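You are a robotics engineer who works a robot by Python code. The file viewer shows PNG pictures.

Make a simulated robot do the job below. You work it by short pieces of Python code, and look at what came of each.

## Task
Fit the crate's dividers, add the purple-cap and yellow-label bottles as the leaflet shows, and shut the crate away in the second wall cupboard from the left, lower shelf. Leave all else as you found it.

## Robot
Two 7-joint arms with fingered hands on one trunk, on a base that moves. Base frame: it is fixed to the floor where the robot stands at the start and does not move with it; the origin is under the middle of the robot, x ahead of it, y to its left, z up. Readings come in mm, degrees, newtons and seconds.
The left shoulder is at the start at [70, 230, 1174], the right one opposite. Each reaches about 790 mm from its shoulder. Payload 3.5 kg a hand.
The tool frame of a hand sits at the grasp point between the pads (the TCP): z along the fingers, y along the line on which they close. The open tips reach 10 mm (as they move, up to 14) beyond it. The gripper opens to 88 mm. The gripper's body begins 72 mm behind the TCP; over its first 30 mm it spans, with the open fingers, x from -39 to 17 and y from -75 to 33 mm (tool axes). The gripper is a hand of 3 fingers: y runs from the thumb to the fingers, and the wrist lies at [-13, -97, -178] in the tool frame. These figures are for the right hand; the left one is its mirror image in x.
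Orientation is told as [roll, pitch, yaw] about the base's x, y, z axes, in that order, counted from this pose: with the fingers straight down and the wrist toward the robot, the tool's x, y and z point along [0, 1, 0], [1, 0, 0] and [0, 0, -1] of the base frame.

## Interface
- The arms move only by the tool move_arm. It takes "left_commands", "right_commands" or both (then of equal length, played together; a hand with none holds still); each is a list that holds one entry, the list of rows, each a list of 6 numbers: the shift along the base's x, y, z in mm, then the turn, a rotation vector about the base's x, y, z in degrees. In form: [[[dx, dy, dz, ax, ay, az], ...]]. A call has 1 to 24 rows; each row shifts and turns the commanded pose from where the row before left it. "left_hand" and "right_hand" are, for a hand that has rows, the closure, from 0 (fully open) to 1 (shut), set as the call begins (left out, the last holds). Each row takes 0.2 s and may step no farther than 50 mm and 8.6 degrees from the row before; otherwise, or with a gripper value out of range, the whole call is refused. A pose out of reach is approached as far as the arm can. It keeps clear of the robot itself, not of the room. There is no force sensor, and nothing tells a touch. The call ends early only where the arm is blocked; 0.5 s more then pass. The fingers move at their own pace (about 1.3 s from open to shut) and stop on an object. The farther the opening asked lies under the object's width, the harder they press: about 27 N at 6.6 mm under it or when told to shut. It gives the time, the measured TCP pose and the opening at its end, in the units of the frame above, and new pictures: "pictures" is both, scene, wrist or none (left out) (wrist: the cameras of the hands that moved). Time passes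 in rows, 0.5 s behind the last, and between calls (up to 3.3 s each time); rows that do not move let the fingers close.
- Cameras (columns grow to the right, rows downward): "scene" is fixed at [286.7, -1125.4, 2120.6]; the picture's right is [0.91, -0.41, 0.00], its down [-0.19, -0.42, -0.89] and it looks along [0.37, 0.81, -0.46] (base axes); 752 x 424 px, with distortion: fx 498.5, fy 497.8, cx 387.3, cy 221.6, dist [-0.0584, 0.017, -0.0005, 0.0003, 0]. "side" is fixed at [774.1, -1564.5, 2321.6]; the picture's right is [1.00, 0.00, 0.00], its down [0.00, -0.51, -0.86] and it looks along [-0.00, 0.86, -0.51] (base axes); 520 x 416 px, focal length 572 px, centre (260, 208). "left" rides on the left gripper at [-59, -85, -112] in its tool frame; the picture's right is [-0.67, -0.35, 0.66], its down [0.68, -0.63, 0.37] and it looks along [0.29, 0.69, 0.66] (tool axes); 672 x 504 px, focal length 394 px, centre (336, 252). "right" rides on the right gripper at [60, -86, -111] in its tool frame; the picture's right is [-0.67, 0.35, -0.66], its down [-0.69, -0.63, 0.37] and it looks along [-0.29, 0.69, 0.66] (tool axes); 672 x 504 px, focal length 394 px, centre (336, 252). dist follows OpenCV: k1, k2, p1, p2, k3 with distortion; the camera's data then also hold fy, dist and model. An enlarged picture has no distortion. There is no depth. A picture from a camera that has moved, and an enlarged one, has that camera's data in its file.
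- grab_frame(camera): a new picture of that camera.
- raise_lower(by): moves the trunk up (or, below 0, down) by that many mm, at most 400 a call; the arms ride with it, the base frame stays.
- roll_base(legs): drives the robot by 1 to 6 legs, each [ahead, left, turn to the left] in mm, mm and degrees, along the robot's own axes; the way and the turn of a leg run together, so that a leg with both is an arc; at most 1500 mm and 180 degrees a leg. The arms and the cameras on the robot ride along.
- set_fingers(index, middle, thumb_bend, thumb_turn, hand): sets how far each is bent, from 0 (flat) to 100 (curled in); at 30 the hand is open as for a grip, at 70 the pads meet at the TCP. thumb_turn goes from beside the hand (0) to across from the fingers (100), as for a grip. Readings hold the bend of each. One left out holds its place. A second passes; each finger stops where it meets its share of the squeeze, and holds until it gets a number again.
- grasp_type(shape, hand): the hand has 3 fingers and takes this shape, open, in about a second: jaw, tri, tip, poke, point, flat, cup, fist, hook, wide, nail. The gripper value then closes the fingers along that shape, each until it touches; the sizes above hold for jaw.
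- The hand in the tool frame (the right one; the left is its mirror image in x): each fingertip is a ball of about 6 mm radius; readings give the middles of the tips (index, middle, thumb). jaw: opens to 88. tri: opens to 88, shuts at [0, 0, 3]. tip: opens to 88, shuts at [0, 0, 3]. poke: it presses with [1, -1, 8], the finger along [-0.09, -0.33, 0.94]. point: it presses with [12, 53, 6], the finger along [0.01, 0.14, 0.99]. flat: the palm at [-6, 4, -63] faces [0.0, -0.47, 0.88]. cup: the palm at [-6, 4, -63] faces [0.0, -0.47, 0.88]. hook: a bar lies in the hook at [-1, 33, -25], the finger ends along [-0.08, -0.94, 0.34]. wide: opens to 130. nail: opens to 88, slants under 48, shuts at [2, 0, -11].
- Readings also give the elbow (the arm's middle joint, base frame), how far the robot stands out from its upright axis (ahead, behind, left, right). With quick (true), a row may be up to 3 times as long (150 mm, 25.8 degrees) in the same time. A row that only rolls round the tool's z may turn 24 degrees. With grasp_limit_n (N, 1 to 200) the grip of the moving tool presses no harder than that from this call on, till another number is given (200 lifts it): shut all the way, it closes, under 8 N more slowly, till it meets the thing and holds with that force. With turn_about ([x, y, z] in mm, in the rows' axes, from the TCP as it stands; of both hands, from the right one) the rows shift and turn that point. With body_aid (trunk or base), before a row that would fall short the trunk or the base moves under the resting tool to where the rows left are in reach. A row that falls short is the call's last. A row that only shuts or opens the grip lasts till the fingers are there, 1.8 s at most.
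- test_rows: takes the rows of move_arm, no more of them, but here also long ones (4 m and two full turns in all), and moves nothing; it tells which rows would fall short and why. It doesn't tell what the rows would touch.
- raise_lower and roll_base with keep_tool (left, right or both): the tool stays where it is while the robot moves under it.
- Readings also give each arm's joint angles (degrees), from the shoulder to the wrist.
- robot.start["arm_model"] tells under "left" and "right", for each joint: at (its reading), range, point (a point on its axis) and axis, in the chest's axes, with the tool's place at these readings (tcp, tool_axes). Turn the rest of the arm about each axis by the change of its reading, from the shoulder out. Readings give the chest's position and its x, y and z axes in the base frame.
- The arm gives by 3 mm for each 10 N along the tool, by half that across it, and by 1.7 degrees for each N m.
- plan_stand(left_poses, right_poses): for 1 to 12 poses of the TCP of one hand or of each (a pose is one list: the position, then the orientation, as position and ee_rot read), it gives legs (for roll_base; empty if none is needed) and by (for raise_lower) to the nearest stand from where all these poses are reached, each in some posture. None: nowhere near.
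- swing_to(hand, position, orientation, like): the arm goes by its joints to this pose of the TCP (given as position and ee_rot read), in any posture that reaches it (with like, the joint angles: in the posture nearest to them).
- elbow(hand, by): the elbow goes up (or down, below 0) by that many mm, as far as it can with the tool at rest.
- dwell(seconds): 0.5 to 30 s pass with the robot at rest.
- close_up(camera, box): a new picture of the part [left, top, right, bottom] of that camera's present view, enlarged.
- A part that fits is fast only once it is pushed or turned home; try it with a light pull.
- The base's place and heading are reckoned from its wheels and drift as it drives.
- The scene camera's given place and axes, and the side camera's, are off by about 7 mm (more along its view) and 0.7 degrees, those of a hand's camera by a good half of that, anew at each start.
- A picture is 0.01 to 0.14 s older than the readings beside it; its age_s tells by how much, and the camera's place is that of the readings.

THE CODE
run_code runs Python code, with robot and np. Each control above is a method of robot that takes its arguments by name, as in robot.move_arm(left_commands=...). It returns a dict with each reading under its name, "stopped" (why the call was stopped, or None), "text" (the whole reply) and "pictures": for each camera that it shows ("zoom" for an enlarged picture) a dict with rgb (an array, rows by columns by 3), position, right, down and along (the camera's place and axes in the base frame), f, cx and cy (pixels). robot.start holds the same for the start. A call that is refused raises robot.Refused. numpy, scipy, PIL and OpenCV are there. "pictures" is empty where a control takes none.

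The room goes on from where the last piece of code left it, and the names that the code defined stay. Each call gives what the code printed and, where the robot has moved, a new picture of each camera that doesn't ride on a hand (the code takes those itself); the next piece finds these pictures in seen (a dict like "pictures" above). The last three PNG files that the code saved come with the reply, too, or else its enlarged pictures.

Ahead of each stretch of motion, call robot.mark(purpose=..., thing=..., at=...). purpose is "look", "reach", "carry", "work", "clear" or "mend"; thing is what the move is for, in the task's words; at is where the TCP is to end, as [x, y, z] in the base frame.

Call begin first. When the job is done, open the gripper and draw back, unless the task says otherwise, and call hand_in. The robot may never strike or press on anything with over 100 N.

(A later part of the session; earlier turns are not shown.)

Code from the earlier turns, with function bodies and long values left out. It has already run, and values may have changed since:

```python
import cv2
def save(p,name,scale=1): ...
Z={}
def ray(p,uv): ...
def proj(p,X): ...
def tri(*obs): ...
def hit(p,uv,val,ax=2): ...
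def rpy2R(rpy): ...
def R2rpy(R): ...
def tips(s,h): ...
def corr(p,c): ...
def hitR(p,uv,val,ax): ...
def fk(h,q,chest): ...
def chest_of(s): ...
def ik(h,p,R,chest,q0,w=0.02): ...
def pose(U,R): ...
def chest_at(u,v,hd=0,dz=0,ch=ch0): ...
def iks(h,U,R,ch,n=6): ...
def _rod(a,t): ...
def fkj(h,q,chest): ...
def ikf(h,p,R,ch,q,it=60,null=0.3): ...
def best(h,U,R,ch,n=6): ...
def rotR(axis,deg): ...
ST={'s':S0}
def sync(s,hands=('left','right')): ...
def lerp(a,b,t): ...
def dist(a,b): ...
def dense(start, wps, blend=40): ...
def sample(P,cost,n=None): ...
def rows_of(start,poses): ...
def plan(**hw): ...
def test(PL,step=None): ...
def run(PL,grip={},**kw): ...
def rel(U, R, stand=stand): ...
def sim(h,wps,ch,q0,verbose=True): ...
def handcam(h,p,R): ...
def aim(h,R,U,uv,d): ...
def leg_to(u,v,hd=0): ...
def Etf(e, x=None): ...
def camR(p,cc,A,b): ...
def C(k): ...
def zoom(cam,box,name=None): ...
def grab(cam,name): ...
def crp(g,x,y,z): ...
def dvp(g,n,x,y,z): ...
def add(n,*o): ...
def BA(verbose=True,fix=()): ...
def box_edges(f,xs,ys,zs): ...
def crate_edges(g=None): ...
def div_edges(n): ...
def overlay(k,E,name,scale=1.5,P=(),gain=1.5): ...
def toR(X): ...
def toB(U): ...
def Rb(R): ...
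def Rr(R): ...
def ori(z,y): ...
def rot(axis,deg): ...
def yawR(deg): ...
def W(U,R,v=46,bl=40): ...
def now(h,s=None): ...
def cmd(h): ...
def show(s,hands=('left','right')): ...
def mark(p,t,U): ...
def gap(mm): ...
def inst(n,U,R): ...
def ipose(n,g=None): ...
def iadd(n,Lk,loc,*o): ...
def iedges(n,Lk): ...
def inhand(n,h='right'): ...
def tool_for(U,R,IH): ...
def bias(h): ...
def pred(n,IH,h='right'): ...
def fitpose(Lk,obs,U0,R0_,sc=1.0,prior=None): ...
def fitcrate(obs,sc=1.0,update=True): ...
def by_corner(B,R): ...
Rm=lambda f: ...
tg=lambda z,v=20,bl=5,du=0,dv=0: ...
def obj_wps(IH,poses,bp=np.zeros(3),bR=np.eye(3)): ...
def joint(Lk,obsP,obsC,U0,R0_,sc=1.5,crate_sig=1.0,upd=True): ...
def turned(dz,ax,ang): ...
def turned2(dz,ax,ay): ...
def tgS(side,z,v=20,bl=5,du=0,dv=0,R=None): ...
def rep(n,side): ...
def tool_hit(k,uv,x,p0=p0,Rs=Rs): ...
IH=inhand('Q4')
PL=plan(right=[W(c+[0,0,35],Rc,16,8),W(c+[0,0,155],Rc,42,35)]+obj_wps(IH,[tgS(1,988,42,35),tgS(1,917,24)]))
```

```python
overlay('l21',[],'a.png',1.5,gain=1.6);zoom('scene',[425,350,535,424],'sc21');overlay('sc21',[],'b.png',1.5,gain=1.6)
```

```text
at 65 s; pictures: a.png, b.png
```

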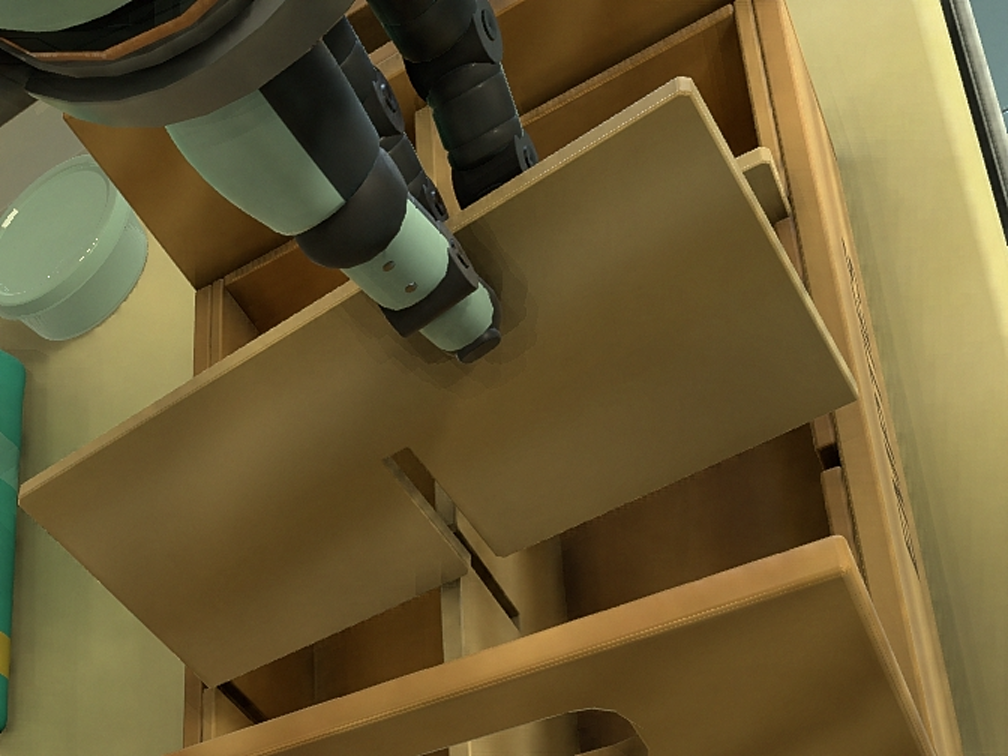

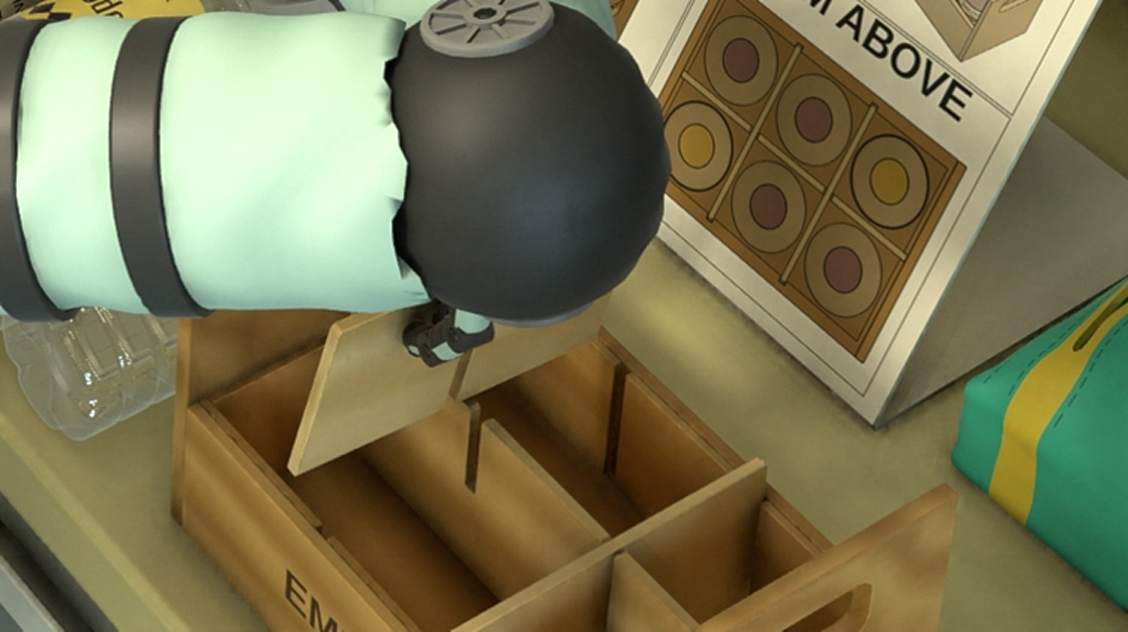

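```python
p,R=joint('SL',[('r21a','t+',(247,228)),('r21a','t+f',(289,210)),('r21a','b+',(137,594)),('r21b','t-',(892,415)),('r21b','t-f',(898,379)),('r21b','b-',(560,527)),('r21b','sl',(298,169)),('r21b','sb+',(178,249)),('r21b','sb-',(211,276)),
('l21','t+',(18,500)),('l21','t-',(690,88)),('l21','b-',(859,399)),('l21','b+',(211,689)),('l21','sl',(396,454)),('si21','t-f',(129,95)),('si21','t+f',(562,87)),('si21','b-f',(92,241)),('si21','b+f',(516,229)),('si21','slf',(325,164)),('sc21','b-f',(296,475)),('sc21','t-f',(339,333))],
[('r21a','tBR',(710,149)),('r21a','fBR',(610,278)),('r21b','gF2b',(321,449)),('r21b','gF2tN',(447,451)),('l21','LtfI',(843,535)),('l21','tBR',(224,285)),('l21','gF2tN',(821,473)),('si21','gF2t',(121,312)),('si21','gB2t',(537,274)),('si21','RtfI',(192,507)),('si21','RtbI',(701,459)),('sc21','LbfO',(171,515)),('sc21','RtbI',(946,484)),('sc21','gB2t',(620,369))],*ipose('Q5'))
inst('Q5',p,R);rep('Q5',1)
```

```text
big [('r21a', 't+f', [-2.3, 0.5])]
crate [ 941.3  -362.33   -0.26] cams ['left', 'right'] [-0.28 -0.19 -0.26  0.15  0.05 -0.11 -0.77  0.22 -3.14  0.22  0.01  0.02]
[ 933.1 -314.8  906. ] [8.1 6.1 0.5]
1 [-8.8 12.  12.5]
0 [-8.4 10.8 20.5]
-1 [-7.9  9.6 28.4]
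at 65 s; pictures: none, as the robot has not moved
```

```python
IH=inhand('Q5');bp,bR=bias('right');bp=bp*0.5
test(plan(right=obj_wps(IH,[tgS(1,911,12,2),tgS(1,826,12)],bp,bR)))
PL=plan(right=obj_wps(IH,[tgS(1,911,12,2),tgS(1,890,7)],bp,bR))
print(tool_for(*tgS(1,829)[:2],IH))
if test(PL):
    s=run(PL)
    pred('Q6',IH);print(ipose('Q6')[0])
    zoom('right',[10,60,330,300],'r22a');zoom('right',[130,280,450,504],'r22b');zoom('left',[370,0,630,195],'l22');zoom('side',[285,345,365,409],'si22')
    for k,f in zip(['r22a','r22b','si22'],'abc'): overlay(k,[],f+'.png',1.5,gain=1.6)
```

```text
13 rows: every row is in reach
right fingertips at the last pose, as now bent (base frame): [[951.0, -210.0, 888.0], [937.0, -212.0, 886.0], [944.0, -197.0, 887.0]]
(array([ 913.2, -325.5,  895.1]), array([[ 1. , -0. ,  0.1],
       [ 0. , -1. , -0.1],
       [ 0.1,  0.1, -1. ]]))
9 rows: every row is in reach
right fingertips at the last pose, as now bent (base frame): [[951.0, -210.0, 952.0], [937.0, -212.0, 950.0], [944.0, -197.0, 951.0]]
right at [ 913.2 -324.3  954.2] z [ 0.101 -0.065 -0.993] y [-0.004 -0.998  0.065] gap 0.0 err [-0.5  2.5 -2.1] [-0.1  0.3  0.2] 
   q [102.7, 69.2, -102.5, 131.0, -149.5, 131.9, -54.9] elbow [ 805.9 -462.3 1250.8] tips [[5.1, 4.7, 3.1], [-9.0, 5.6, 3.0], [-0.7, -7.9, 3.4]] bend [70.0, 70.0, 70.0, 100.0]
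[ 940.9 -324.2  887.9]
at 67 s; pictures: scene, side, a.png, b.png, c.png
```

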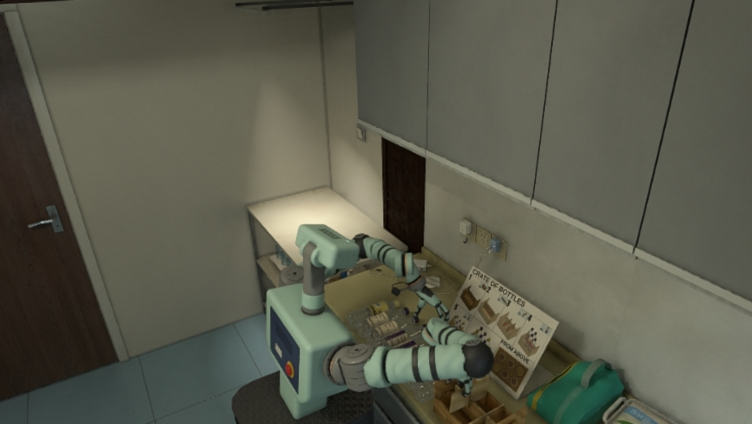

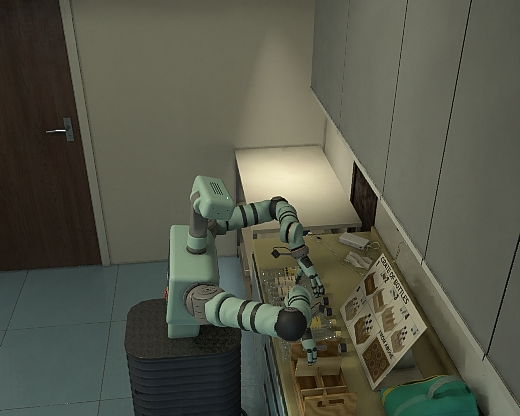

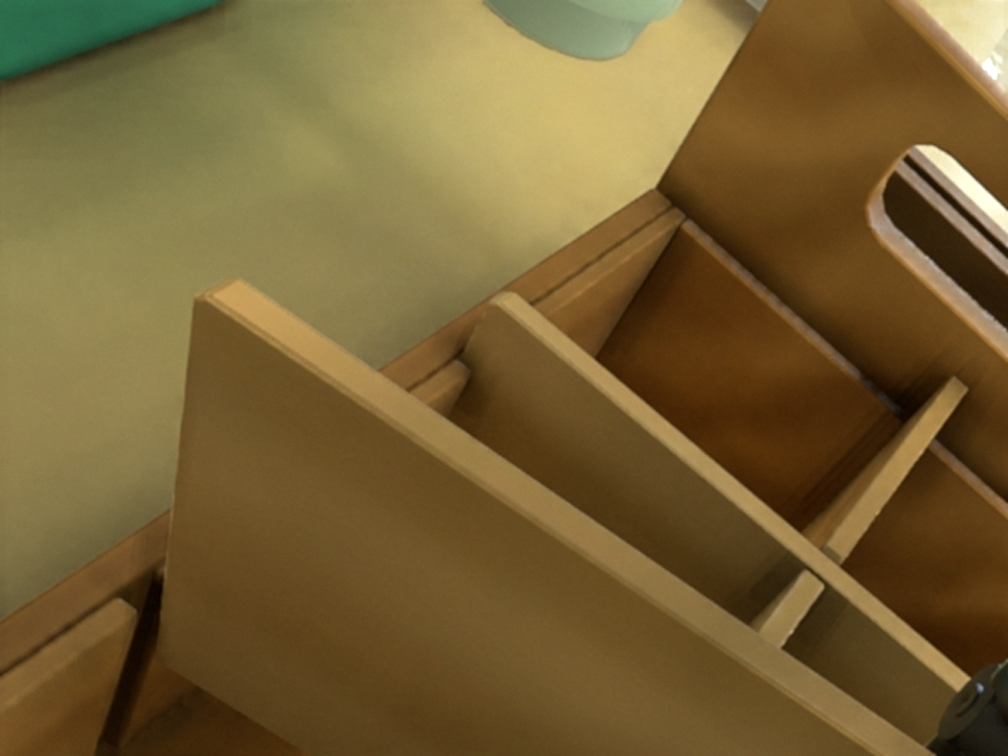

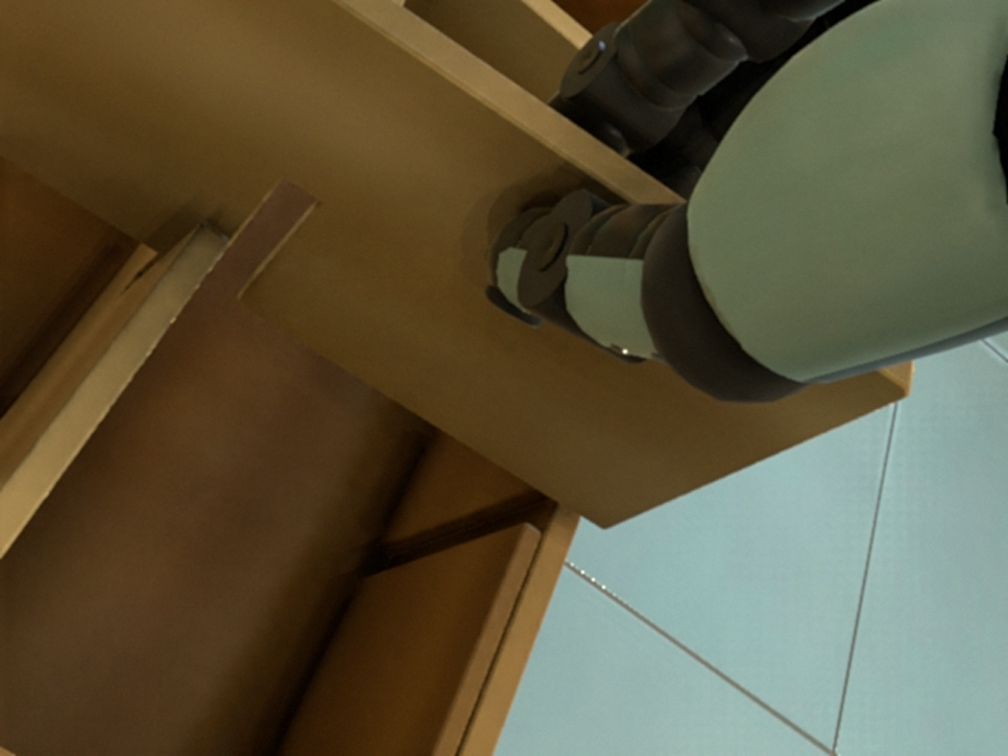

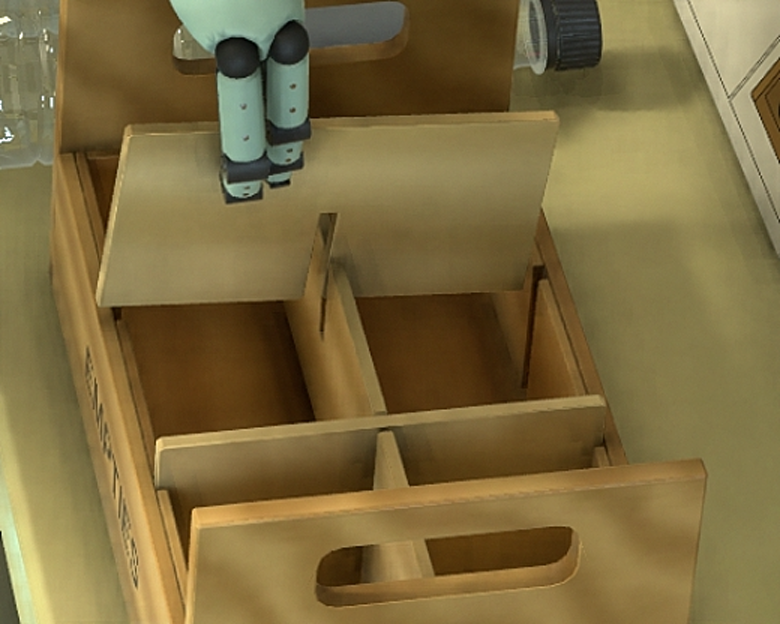

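```python
overlay('l22',[],'a.png',1.5,gain=1.6);zoom('scene',[425,360,525,424],'sc22');overlay('sc22',[],'b.png',1.5,gain=1.6)
```

```text
at 67 s; pictures: a.png, b.png
```

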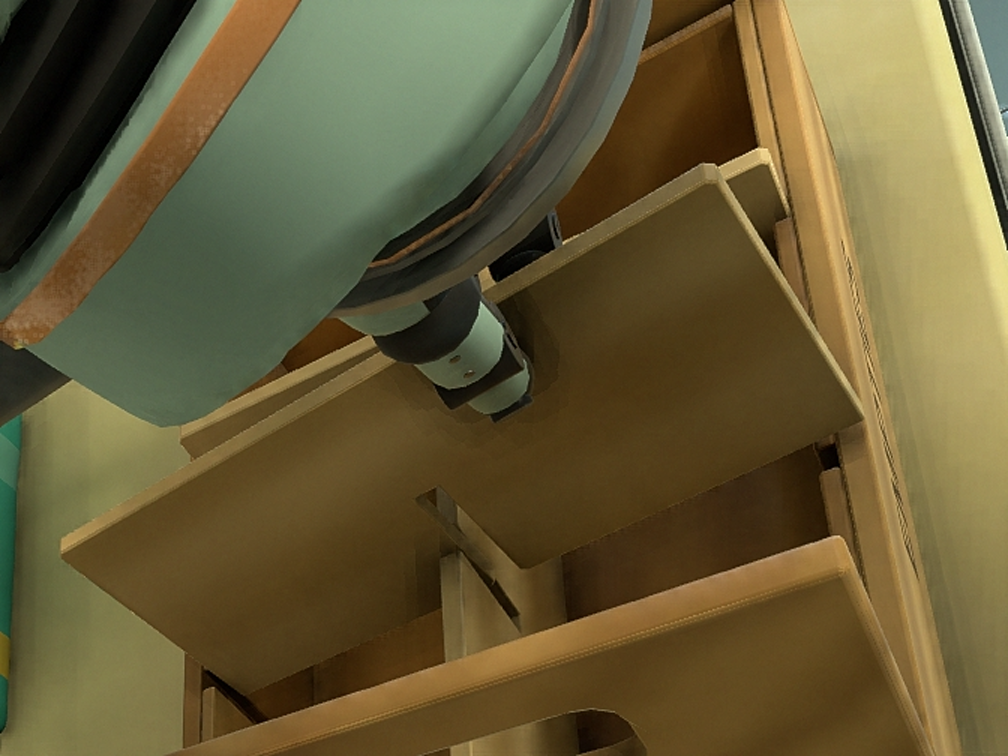

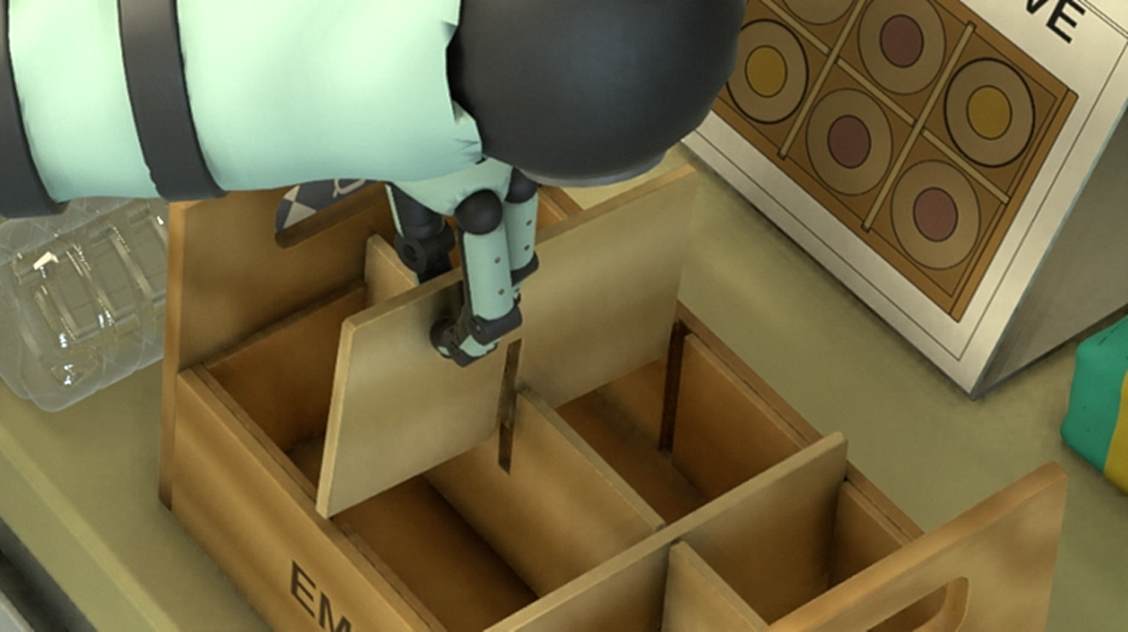

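```python
p,R=joint('SL',[('r22a','t+',(196,298)),('r22a','t+f',(238,278)),('r22a','b+',(159,662)),('r22b','t-',(905,398)),('r22b','b-',(606,528)),('r22b','sl',(303,191)),('r22b','sb-',(238,298)),
('l22','t+',(60,553)),('l22','t-',(716,176)),('l22','b-',(865,417)),('l22','b+',(245,696)),('l22','sl',(427,493)),('si22','t-f',(129,135)),('si22','t+f',(558,121)),('si22','b-f',(99,306)),('si22','b+f',(523,289)),('si22','slf',(329,213)),('sc22','b-f',(328,518)),('sc22','t-f',(353,328)),('sc22','t+f',(697,174))],
[('r22a','tBR',(682,227)),('r22a','gB2tN',(138,617)),('r22b','gF2b',(374,560)),('r22b','gF2tN',(524,524)),('l22','LtfI',(843,536)),('l22','gF2tN',(821,473)),('l22','gB2tN',(218,687)),('si22','gB2t',(537,274)),('si22','RtfI',(192,507)),('si22','RtbI',(701,459)),('sc22','LbfO',(159,499)),('sc22','RtbI',(1053,462)),('sc22','gB2t',(680,330))],*ipose('Q6'))
inst('Q6',p,R);rep('Q6',1)
a=zoom('right',[10,60,330,300])['rgb'].astype(float);b=Z['r22a']['rgb'].astype(float)
print(cv2.phaseCorrelate(a[150:350,100:300,0],b[150:350,100:300,0]))
```

```text
big [('r22a', 't+f', [-2.7, 0.5]), ('sc22', 'LbfO', [0.1, -1.9])]
crate [ 941.36 -362.46   -0.18] cams ['left', 'right'] [-0.08 -0.12 -0.39  0.25 -0.05 -0.01  0.08 -1.3  -2.86  0.05 -0.03 -0.01]
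[ 934.3 -325.9  886.9] [-1.2  5.9  1.4]
1 [-7.6  1.6 -6.3]
0 [-7.2 -0.1  1.4]
-1 [-6.8 -1.9  9. ]
((0.015280814892904004, -0.04821139398852381), 1.0221805492995037)
at 67 s; pictures: 214_zoom.png
```

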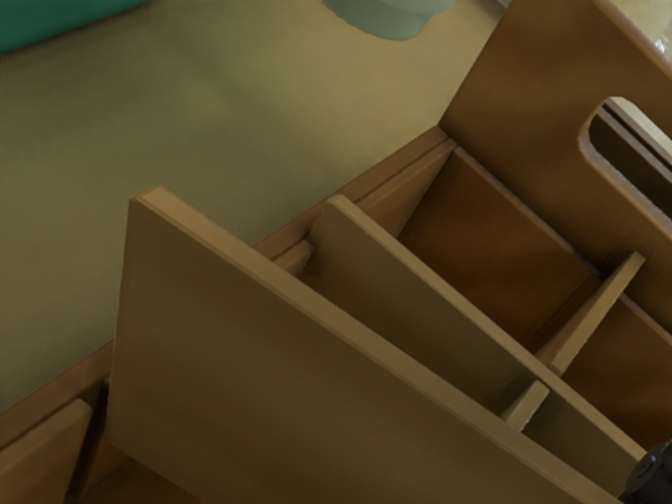

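```python
IH=inhand('Q6');bp,bR=bias('right')
p6,R6=ipose('Q6');tt=tgS(1,889);m=lerp((p6,R6),tt[:2],0.6)
PL=plan(right=obj_wps(IH,[(m[0]+[-1.5,0,2.5],m[1],10,2),tgS(1,889,9,2)],bp,bR))
test(plan(right=obj_wps(IH,[tgS(1,889,12,2),tgS(1,826,12)],bp,bR)))
if test(PL):
    s=run(PL)
    pred('Q7',IH);print(ipose('Q7')[0])
    zoom('right',[10,60,330,300],'r23a');zoom('right',[130,280,450,504],'r23b');zoom('left',[370,0,630,195],'l23');zoom('side',[285,345,365,409],'si23');zoom('scene',[425,360,525,424],'sc23')
    for k,f in zip(['r23a','r23b','si23'],'abc'): overlay(k,[],f+'.png',1.5,gain=1.6)
```

```text
9 rows: every row is in reach
right fingertips at the last pose, as now bent (base frame): [[952.0, -210.0, 890.0], [939.0, -212.0, 887.0], [945.0, -198.0, 888.0]]
5 rows: every row is in reach
right fingertips at the last pose, as now bent (base frame): [[952.0, -210.0, 953.0], [939.0, -213.0, 950.0], [945.0, -198.0, 951.0]]
right at [ 912.9 -326.6  956. ] z [ 0.203 -0.049 -0.978] y [-0.031 -0.999  0.044] gap 0.0 err [-1.3  0.8  0. ] [-0.2  0.2  0.3] 
   q [106.1, 70.0, -107.4, 134.1, -148.9, 125.9, -44.3] elbow [ 801.7 -467.  1261.6] tips [[5.1, 4.7, 3.1], [-9.0, 5.6, 3.0], [-0.7, -7.9, 3.4]] bend [70.0, 70.0, 70.0, 100.0]
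[ 940.9 -327.5  891.2]
at 68 s; pictures: scene, side, a.png, b.png, c.png
```

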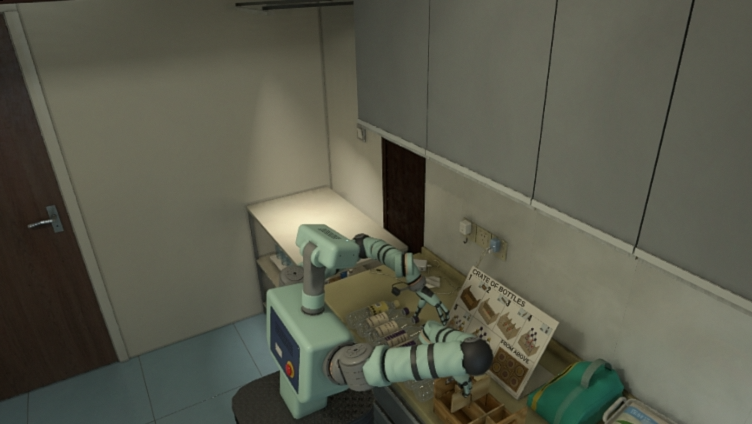

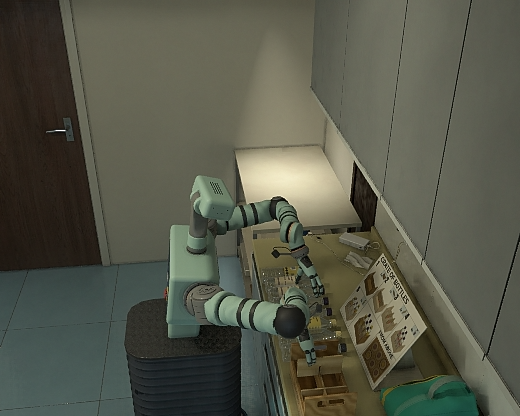

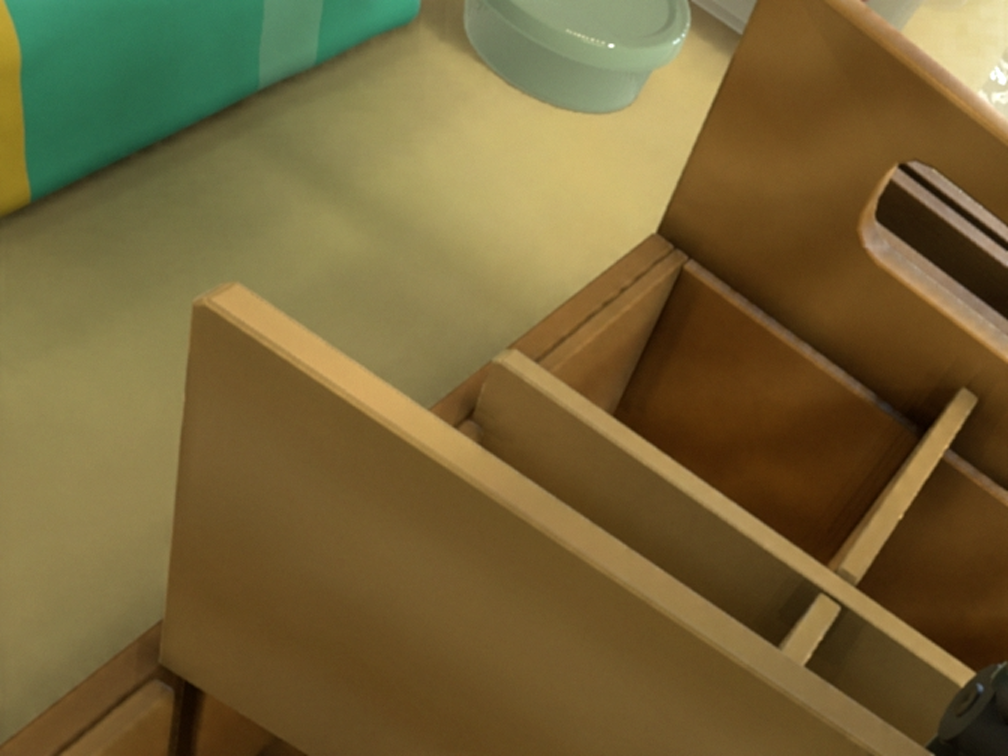

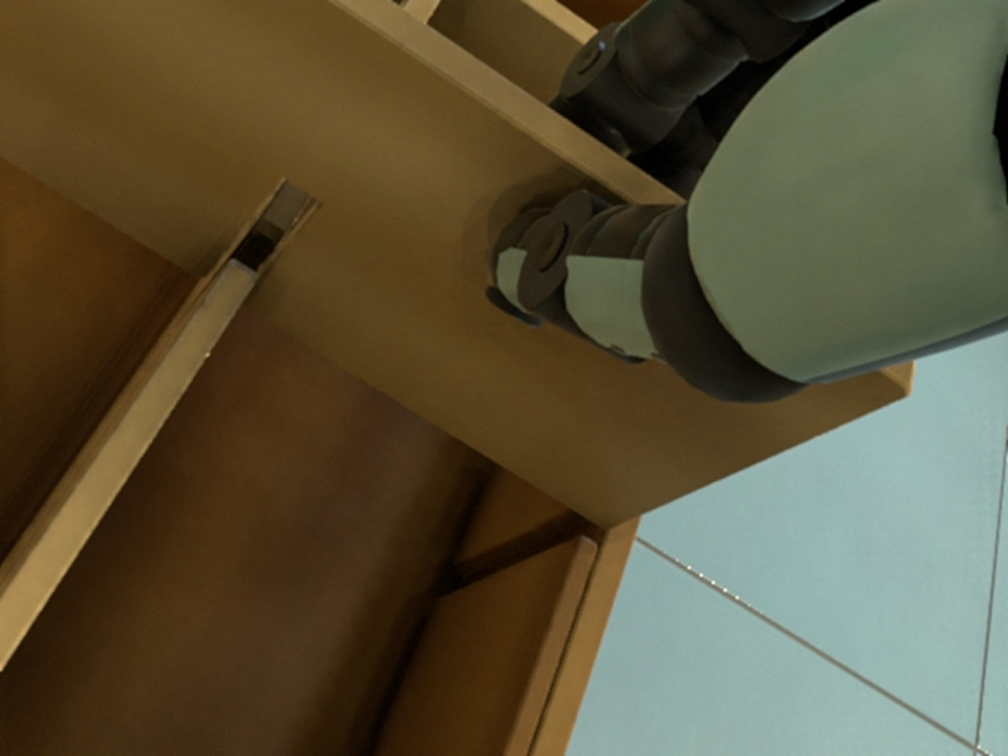

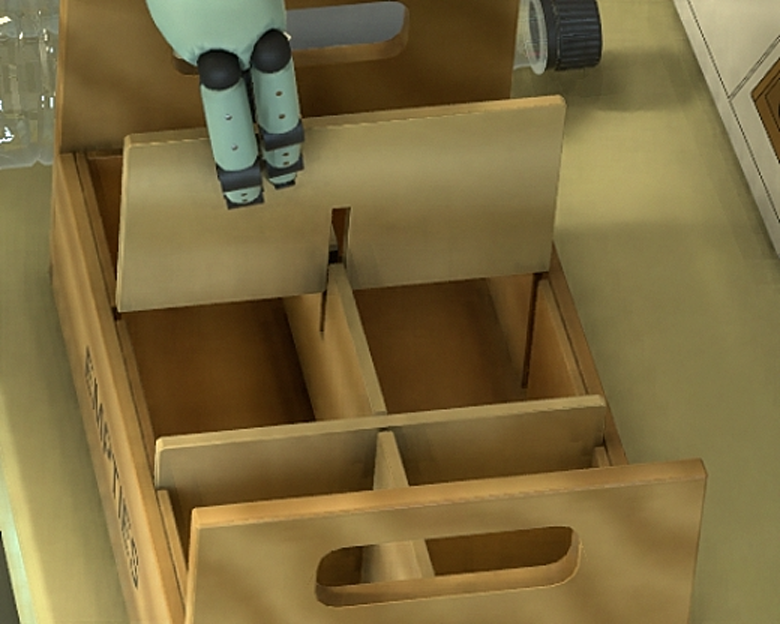

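```python
overlay('l23',[],'a.png',1.5,gain=1.6);overlay('sc23',[],'b.png',1.5,gain=1.6)
```

```text
at 68 s; pictures: a.png, b.png
```

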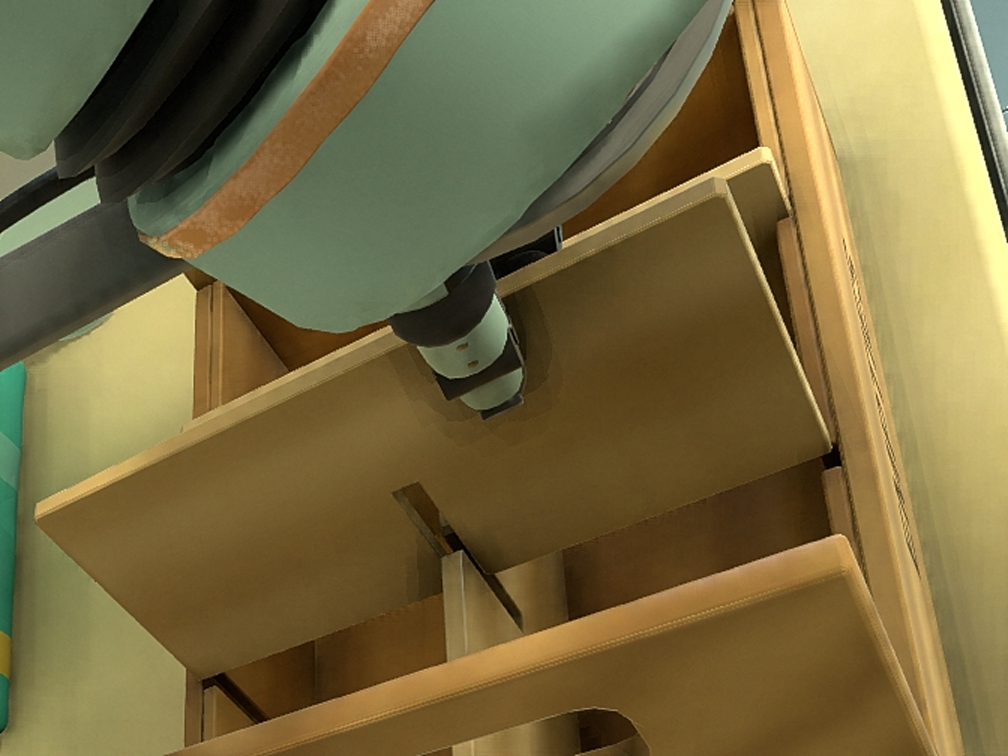

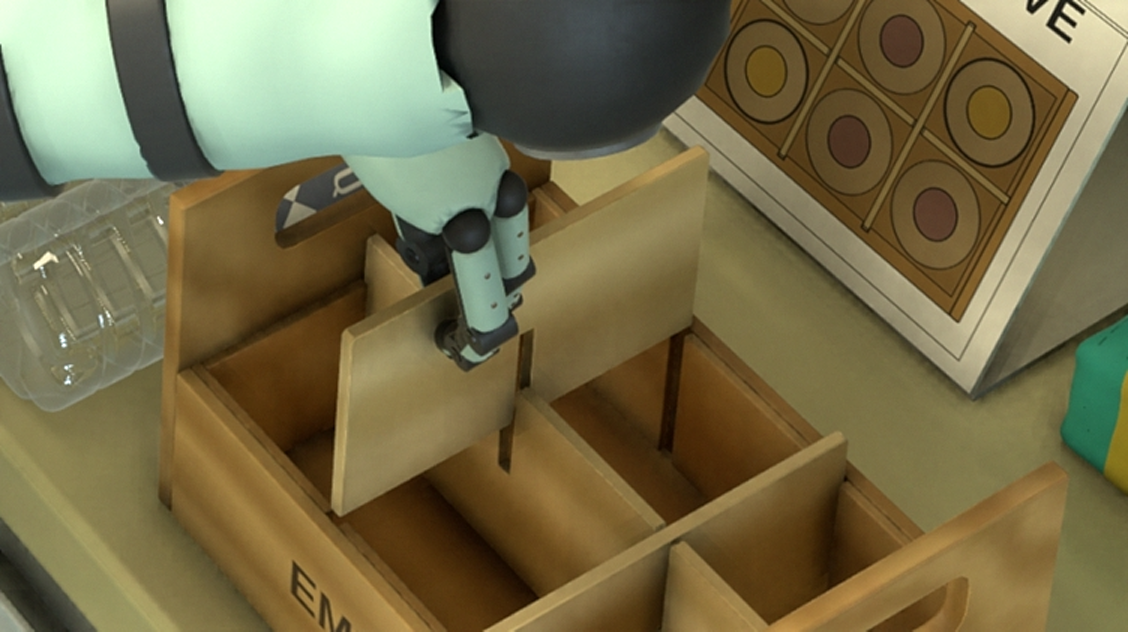

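```python
p,R=joint('SL',[('r23a','t+',(194,302)),('r23a','b+',(159,665)),('r23b','t-',(907,397)),('r23b','b-',(607,528)),('r23b','sl',(304,191)),
('l23','t+',(35,518)),('l23','t-',(726,192)),('l23','b-',(834,449)),('l23','b+',(200,680)),('l23','sl',(404,487)),('si23','t-f',(129,146)),('si23','t+f',(566,104)),('si23','b-f',(118,312)),('si23','b+f',(549,271)),('si23','slf',(341,208)),('sc23','b-f',(342,516)),('sc23','t-f',(354,337)),('sc23','t+f',(710,152)),('sc23','b+f',(692,324))],
[('r23a','tBR',(684,266)),('r23a','gB2tN',(175,693)),('r23b','gF2b',(446,582)),('r23b','gF2tN',(581,536)),('l23','LtfI',(843,534)),('l23','gF2tN',(823,471)),('l23','gB2tN',(219,685)),('si23','gF2tS',(127,319)),('si23','RtfI',(192,507)),('si23','RtbI',(701,459)),('sc23','LbfO',(159,499)),('sc23','RtbI',(1053,462)),('sc23','gB2tS',(686,338))],*ipose('Q7'))
inst('Q7',p,R);rep('Q7',1)
```

```text
big [('sc23', 't-f', [-0.4, 1.9]), ('sc23', 'LbfO', [0.3, -2.0])]
crate [ 941.4  -362.59   -0.24] cams ['left', 'right'] [ 0.11 -0.17 -0.45  0.18 -0.06 -0.07 -1.04 -0.24 -1.99  0.07 -0.02 -0.02]
[ 942.1 -326.1  889.4] [-0.2  0.3  0.3]
1 [0.6 0.1 3.6]
0 [ 0.6 -0.3  3.9]
-1 [ 0.6 -0.6  4.3]
at 68 s; pictures: none, as the robot has not moved
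```

```python
IH=inhand('Q7');bp,bR=bias('right')
s=run(plan(right=obj_wps(IH,[tgS(1,888,3,1,du=.2),tgS(1,878,5,du=.2)],bp,bR)))
zoom('right',[10,60,330,300],'r24a');zoom('right',[130,280,450,504],'r24b')
def tm(a,b,box,m=40):
    l,t,r,bt=box;A=Z[a]['rgb'][t:bt,l:r];B=Z[b]['rgb'][max(t-m,0):bt+m,max(l-m,0):r+m]
    R_=cv2.matchTemplate(B,A,cv2.TM_CCOEFF_NORMED);y,x=np.unravel_index(R_.argmax(),R_.shape);return x-min(m,l),y-min(m,t),round(float(R_.max()),2)
d1=tm('r23a','r24a',(118,180,175,230));d2=tm('r23b','r24b',(570,238,620,285));print(d1,d2)
if max(abs(d1[0]),abs(d1[1]),abs(d2[0]),abs(d2[1]))<=6:
    s=run(plan(right=obj_wps(IH,[tgS(1,826,12,du=.2)],bp,bR)))
grab('right','R25');zoom('side',[285,345,365,409],'si25');zoom('scene',[425,360,525,424],'sc25')
for k,f in zip(['R25','si25','sc25'],'abc'): overlay(k,[],f+'.png',1.5,gain=1.4)
```

```text
right at [ 913.  -327.4  943.3] z [ 0.211 -0.055 -0.976] y [-0.04  -0.998  0.047] gap 0.0 err [-0.5 -0.2 -1.1] [-0.6 -0.1  0.1] 
   q [104.3, 68.6, -107.8, 133.6, -150.1, 125.5, -42.2] elbow [ 806.1 -464.7 1249.8] tips [[5.1, 4.7, 3.1], [-9.0, 5.6, 3.0], [-0.7, -7.9, 3.4]] bend [70.0, 70.0, 70.0, 100.0]
(np.int64(0), np.int64(4), 0.99) (np.int64(2), np.int64(-2), 0.99)
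right at [ 912.7 -324.4  893.2] z [ 0.211 -0.046 -0.976] y [-0.04  -0.998  0.038] gap 0.0 err [-0.8  2.9  0.8] [-0.1 -0.1  0.1] 
   q [98.1, 63.9, -111.8, 130.1, -153.1, 118.7, -34.3] elbow [ 823.3 -452.  1223.9] tips [[5.1, 4.7, 3.1], [-9.0, 5.6, 3.0], [-0.7, -7.9, 3.4]] bend [70.0, 70.0, 70.0, 100.0]
at 71 s; pictures: scene, side, a.png, b.png, c.png
```

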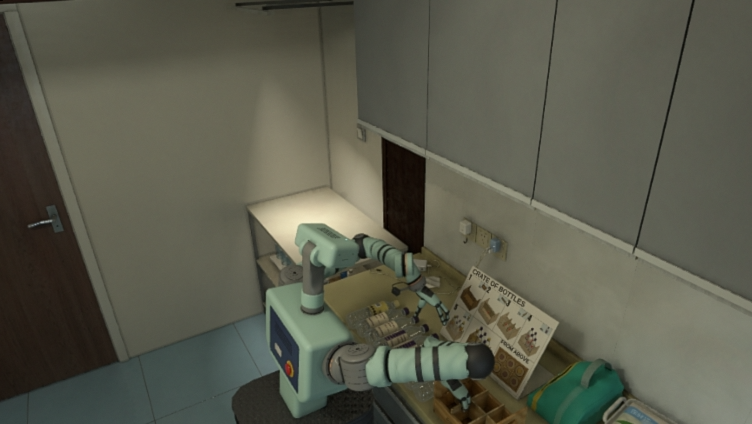

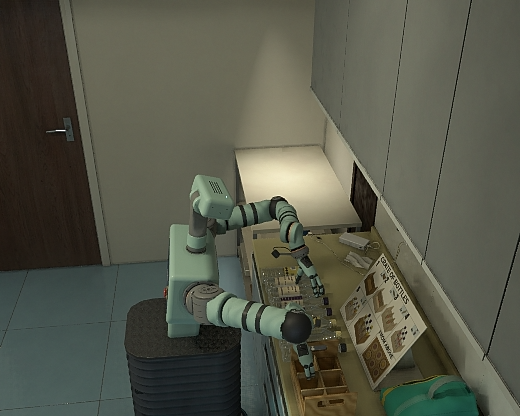

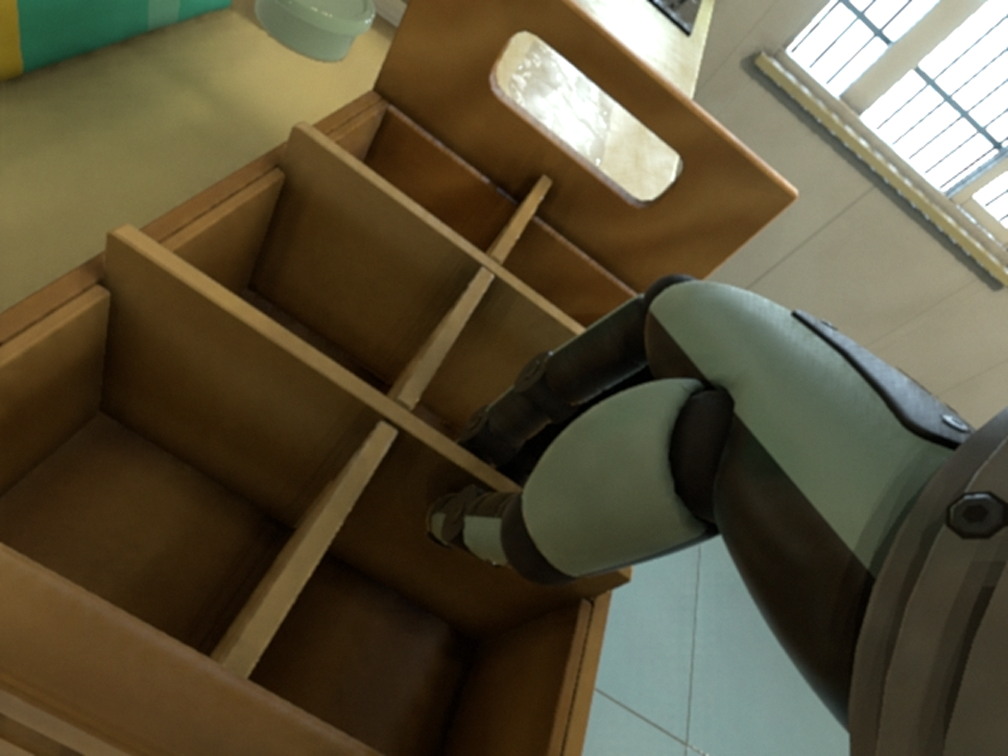

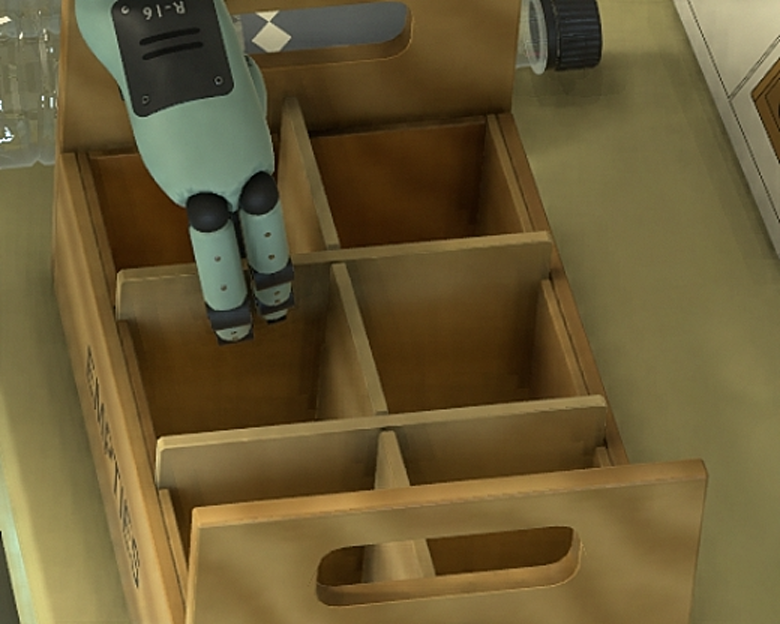

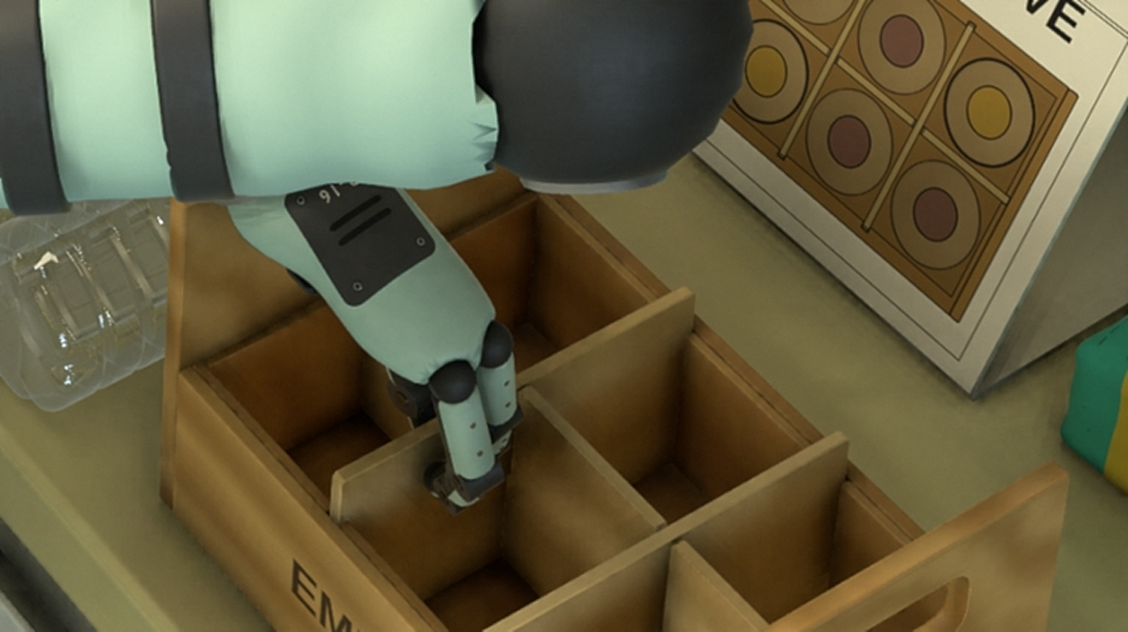

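```python
c,Rc=cmd('right')
mark('clear','short divider',[810,-770,960])
s=robot.move_arm(right_commands=[[[0]*6]],right_hand=gap(26));ST['s']=s;show(s,['right'])
PL=plan(right=[W(c+[-4,0,45],Rc,30,10),W(c+[-10,-5,125],Rc,44,40),W([860,-560,1030],yawR(-85),48,60),W([810,-770,960],yawR(-80),48)])
if test(PL): s=run(PL)
BN=['Y1','P4','P3','P2','P1','Y2']
for n,a,b,c_ in zip(BN,[(310,62),(336,116),(360,174),(384,236),(406,301),(431,369)],[(203,65),(284,125),(365,194),(447,268),(525,347),None],[(120,343),(151,300),(186,258),(221,214),(259,171),(296,127)]):
    o=[(C('si_b1'),a),(C('l_bot'),c_)]+([(C('sc_b1'),b)] if b else [(C('sc_b2'),(466,177))])
    print(n,*tri(*o))
zoom('side',[255,255,365,343],'si26');overlay('si26',[],'a.png',1.5)
zoom('scene',[425,360,535,424],'sc26');overlay('sc26',crate_edges(),'b.png',1.5)
zoom('left',[380,0,640,195],'l26');overlay('l26',crate_edges(),'c.png',1.5)
```

```text
right at [ 912.8 -325.7  890.5] z [ 0.211 -0.044 -0.976] y [-0.04  -0.999  0.037] gap 24.1 err [-0.8  1.6 -1.9] [-0.  -0.1  0.1] 
   q [98.0, 63.8, -111.7, 130.1, -153.1, 118.7, -34.2] elbow [ 823.1 -453.8 1218.3] tips [[4.5, 17.9, 3.3], [-8.7, 19.4, 2.8], [0.6, -19.5, 2.8]] bend [59.0, 58.0, 59.0, 100.0]
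14 rows: every row is in reach
right fingertips at the last pose, as now bent (base frame): [[911.0, -673.0, 956.0], [898.0, -679.0, 956.0], [895.0, -639.0, 956.0]]
right at [ 809.9 -770.5  958.3] z [-0.002  0.001 -1.   ] y [ 0.174 -0.985 -0.002] gap 24.5 err [-0.1 -0.5 -1.7] [ 0.1  0.1 -0. ] 
   q [107.2, 126.4, -123.3, 92.1, -133.9, 67.2, -120.1] elbow [ 535.  -554.7 1226.1] tips [[4.5, 17.9, 3.3], [-8.7, 19.4, 2.8], [0.6, -19.5, 2.8]] bend [59.0, 58.0, 59.0, 100.0]
Y1 [1055.4  280.1  852.4] [1.3 2.6 1.4]
P4 [1060.2  214.7  854.3] [2.  2.8 0.9]
P3 [1062.3  149.1  854.2] [1.7 1.9 0.9]
P2 [1063.6   83.   854.6] [2.  2.7 1. ]
P1 [1062.    18.2  854.2] [1.4 2.5 1.2]
Y2 [1063.8  -46.4  852.7] [1.9 2.6 1.2]
at 76 s; pictures: scene, side, a.png, b.png, c.png
```

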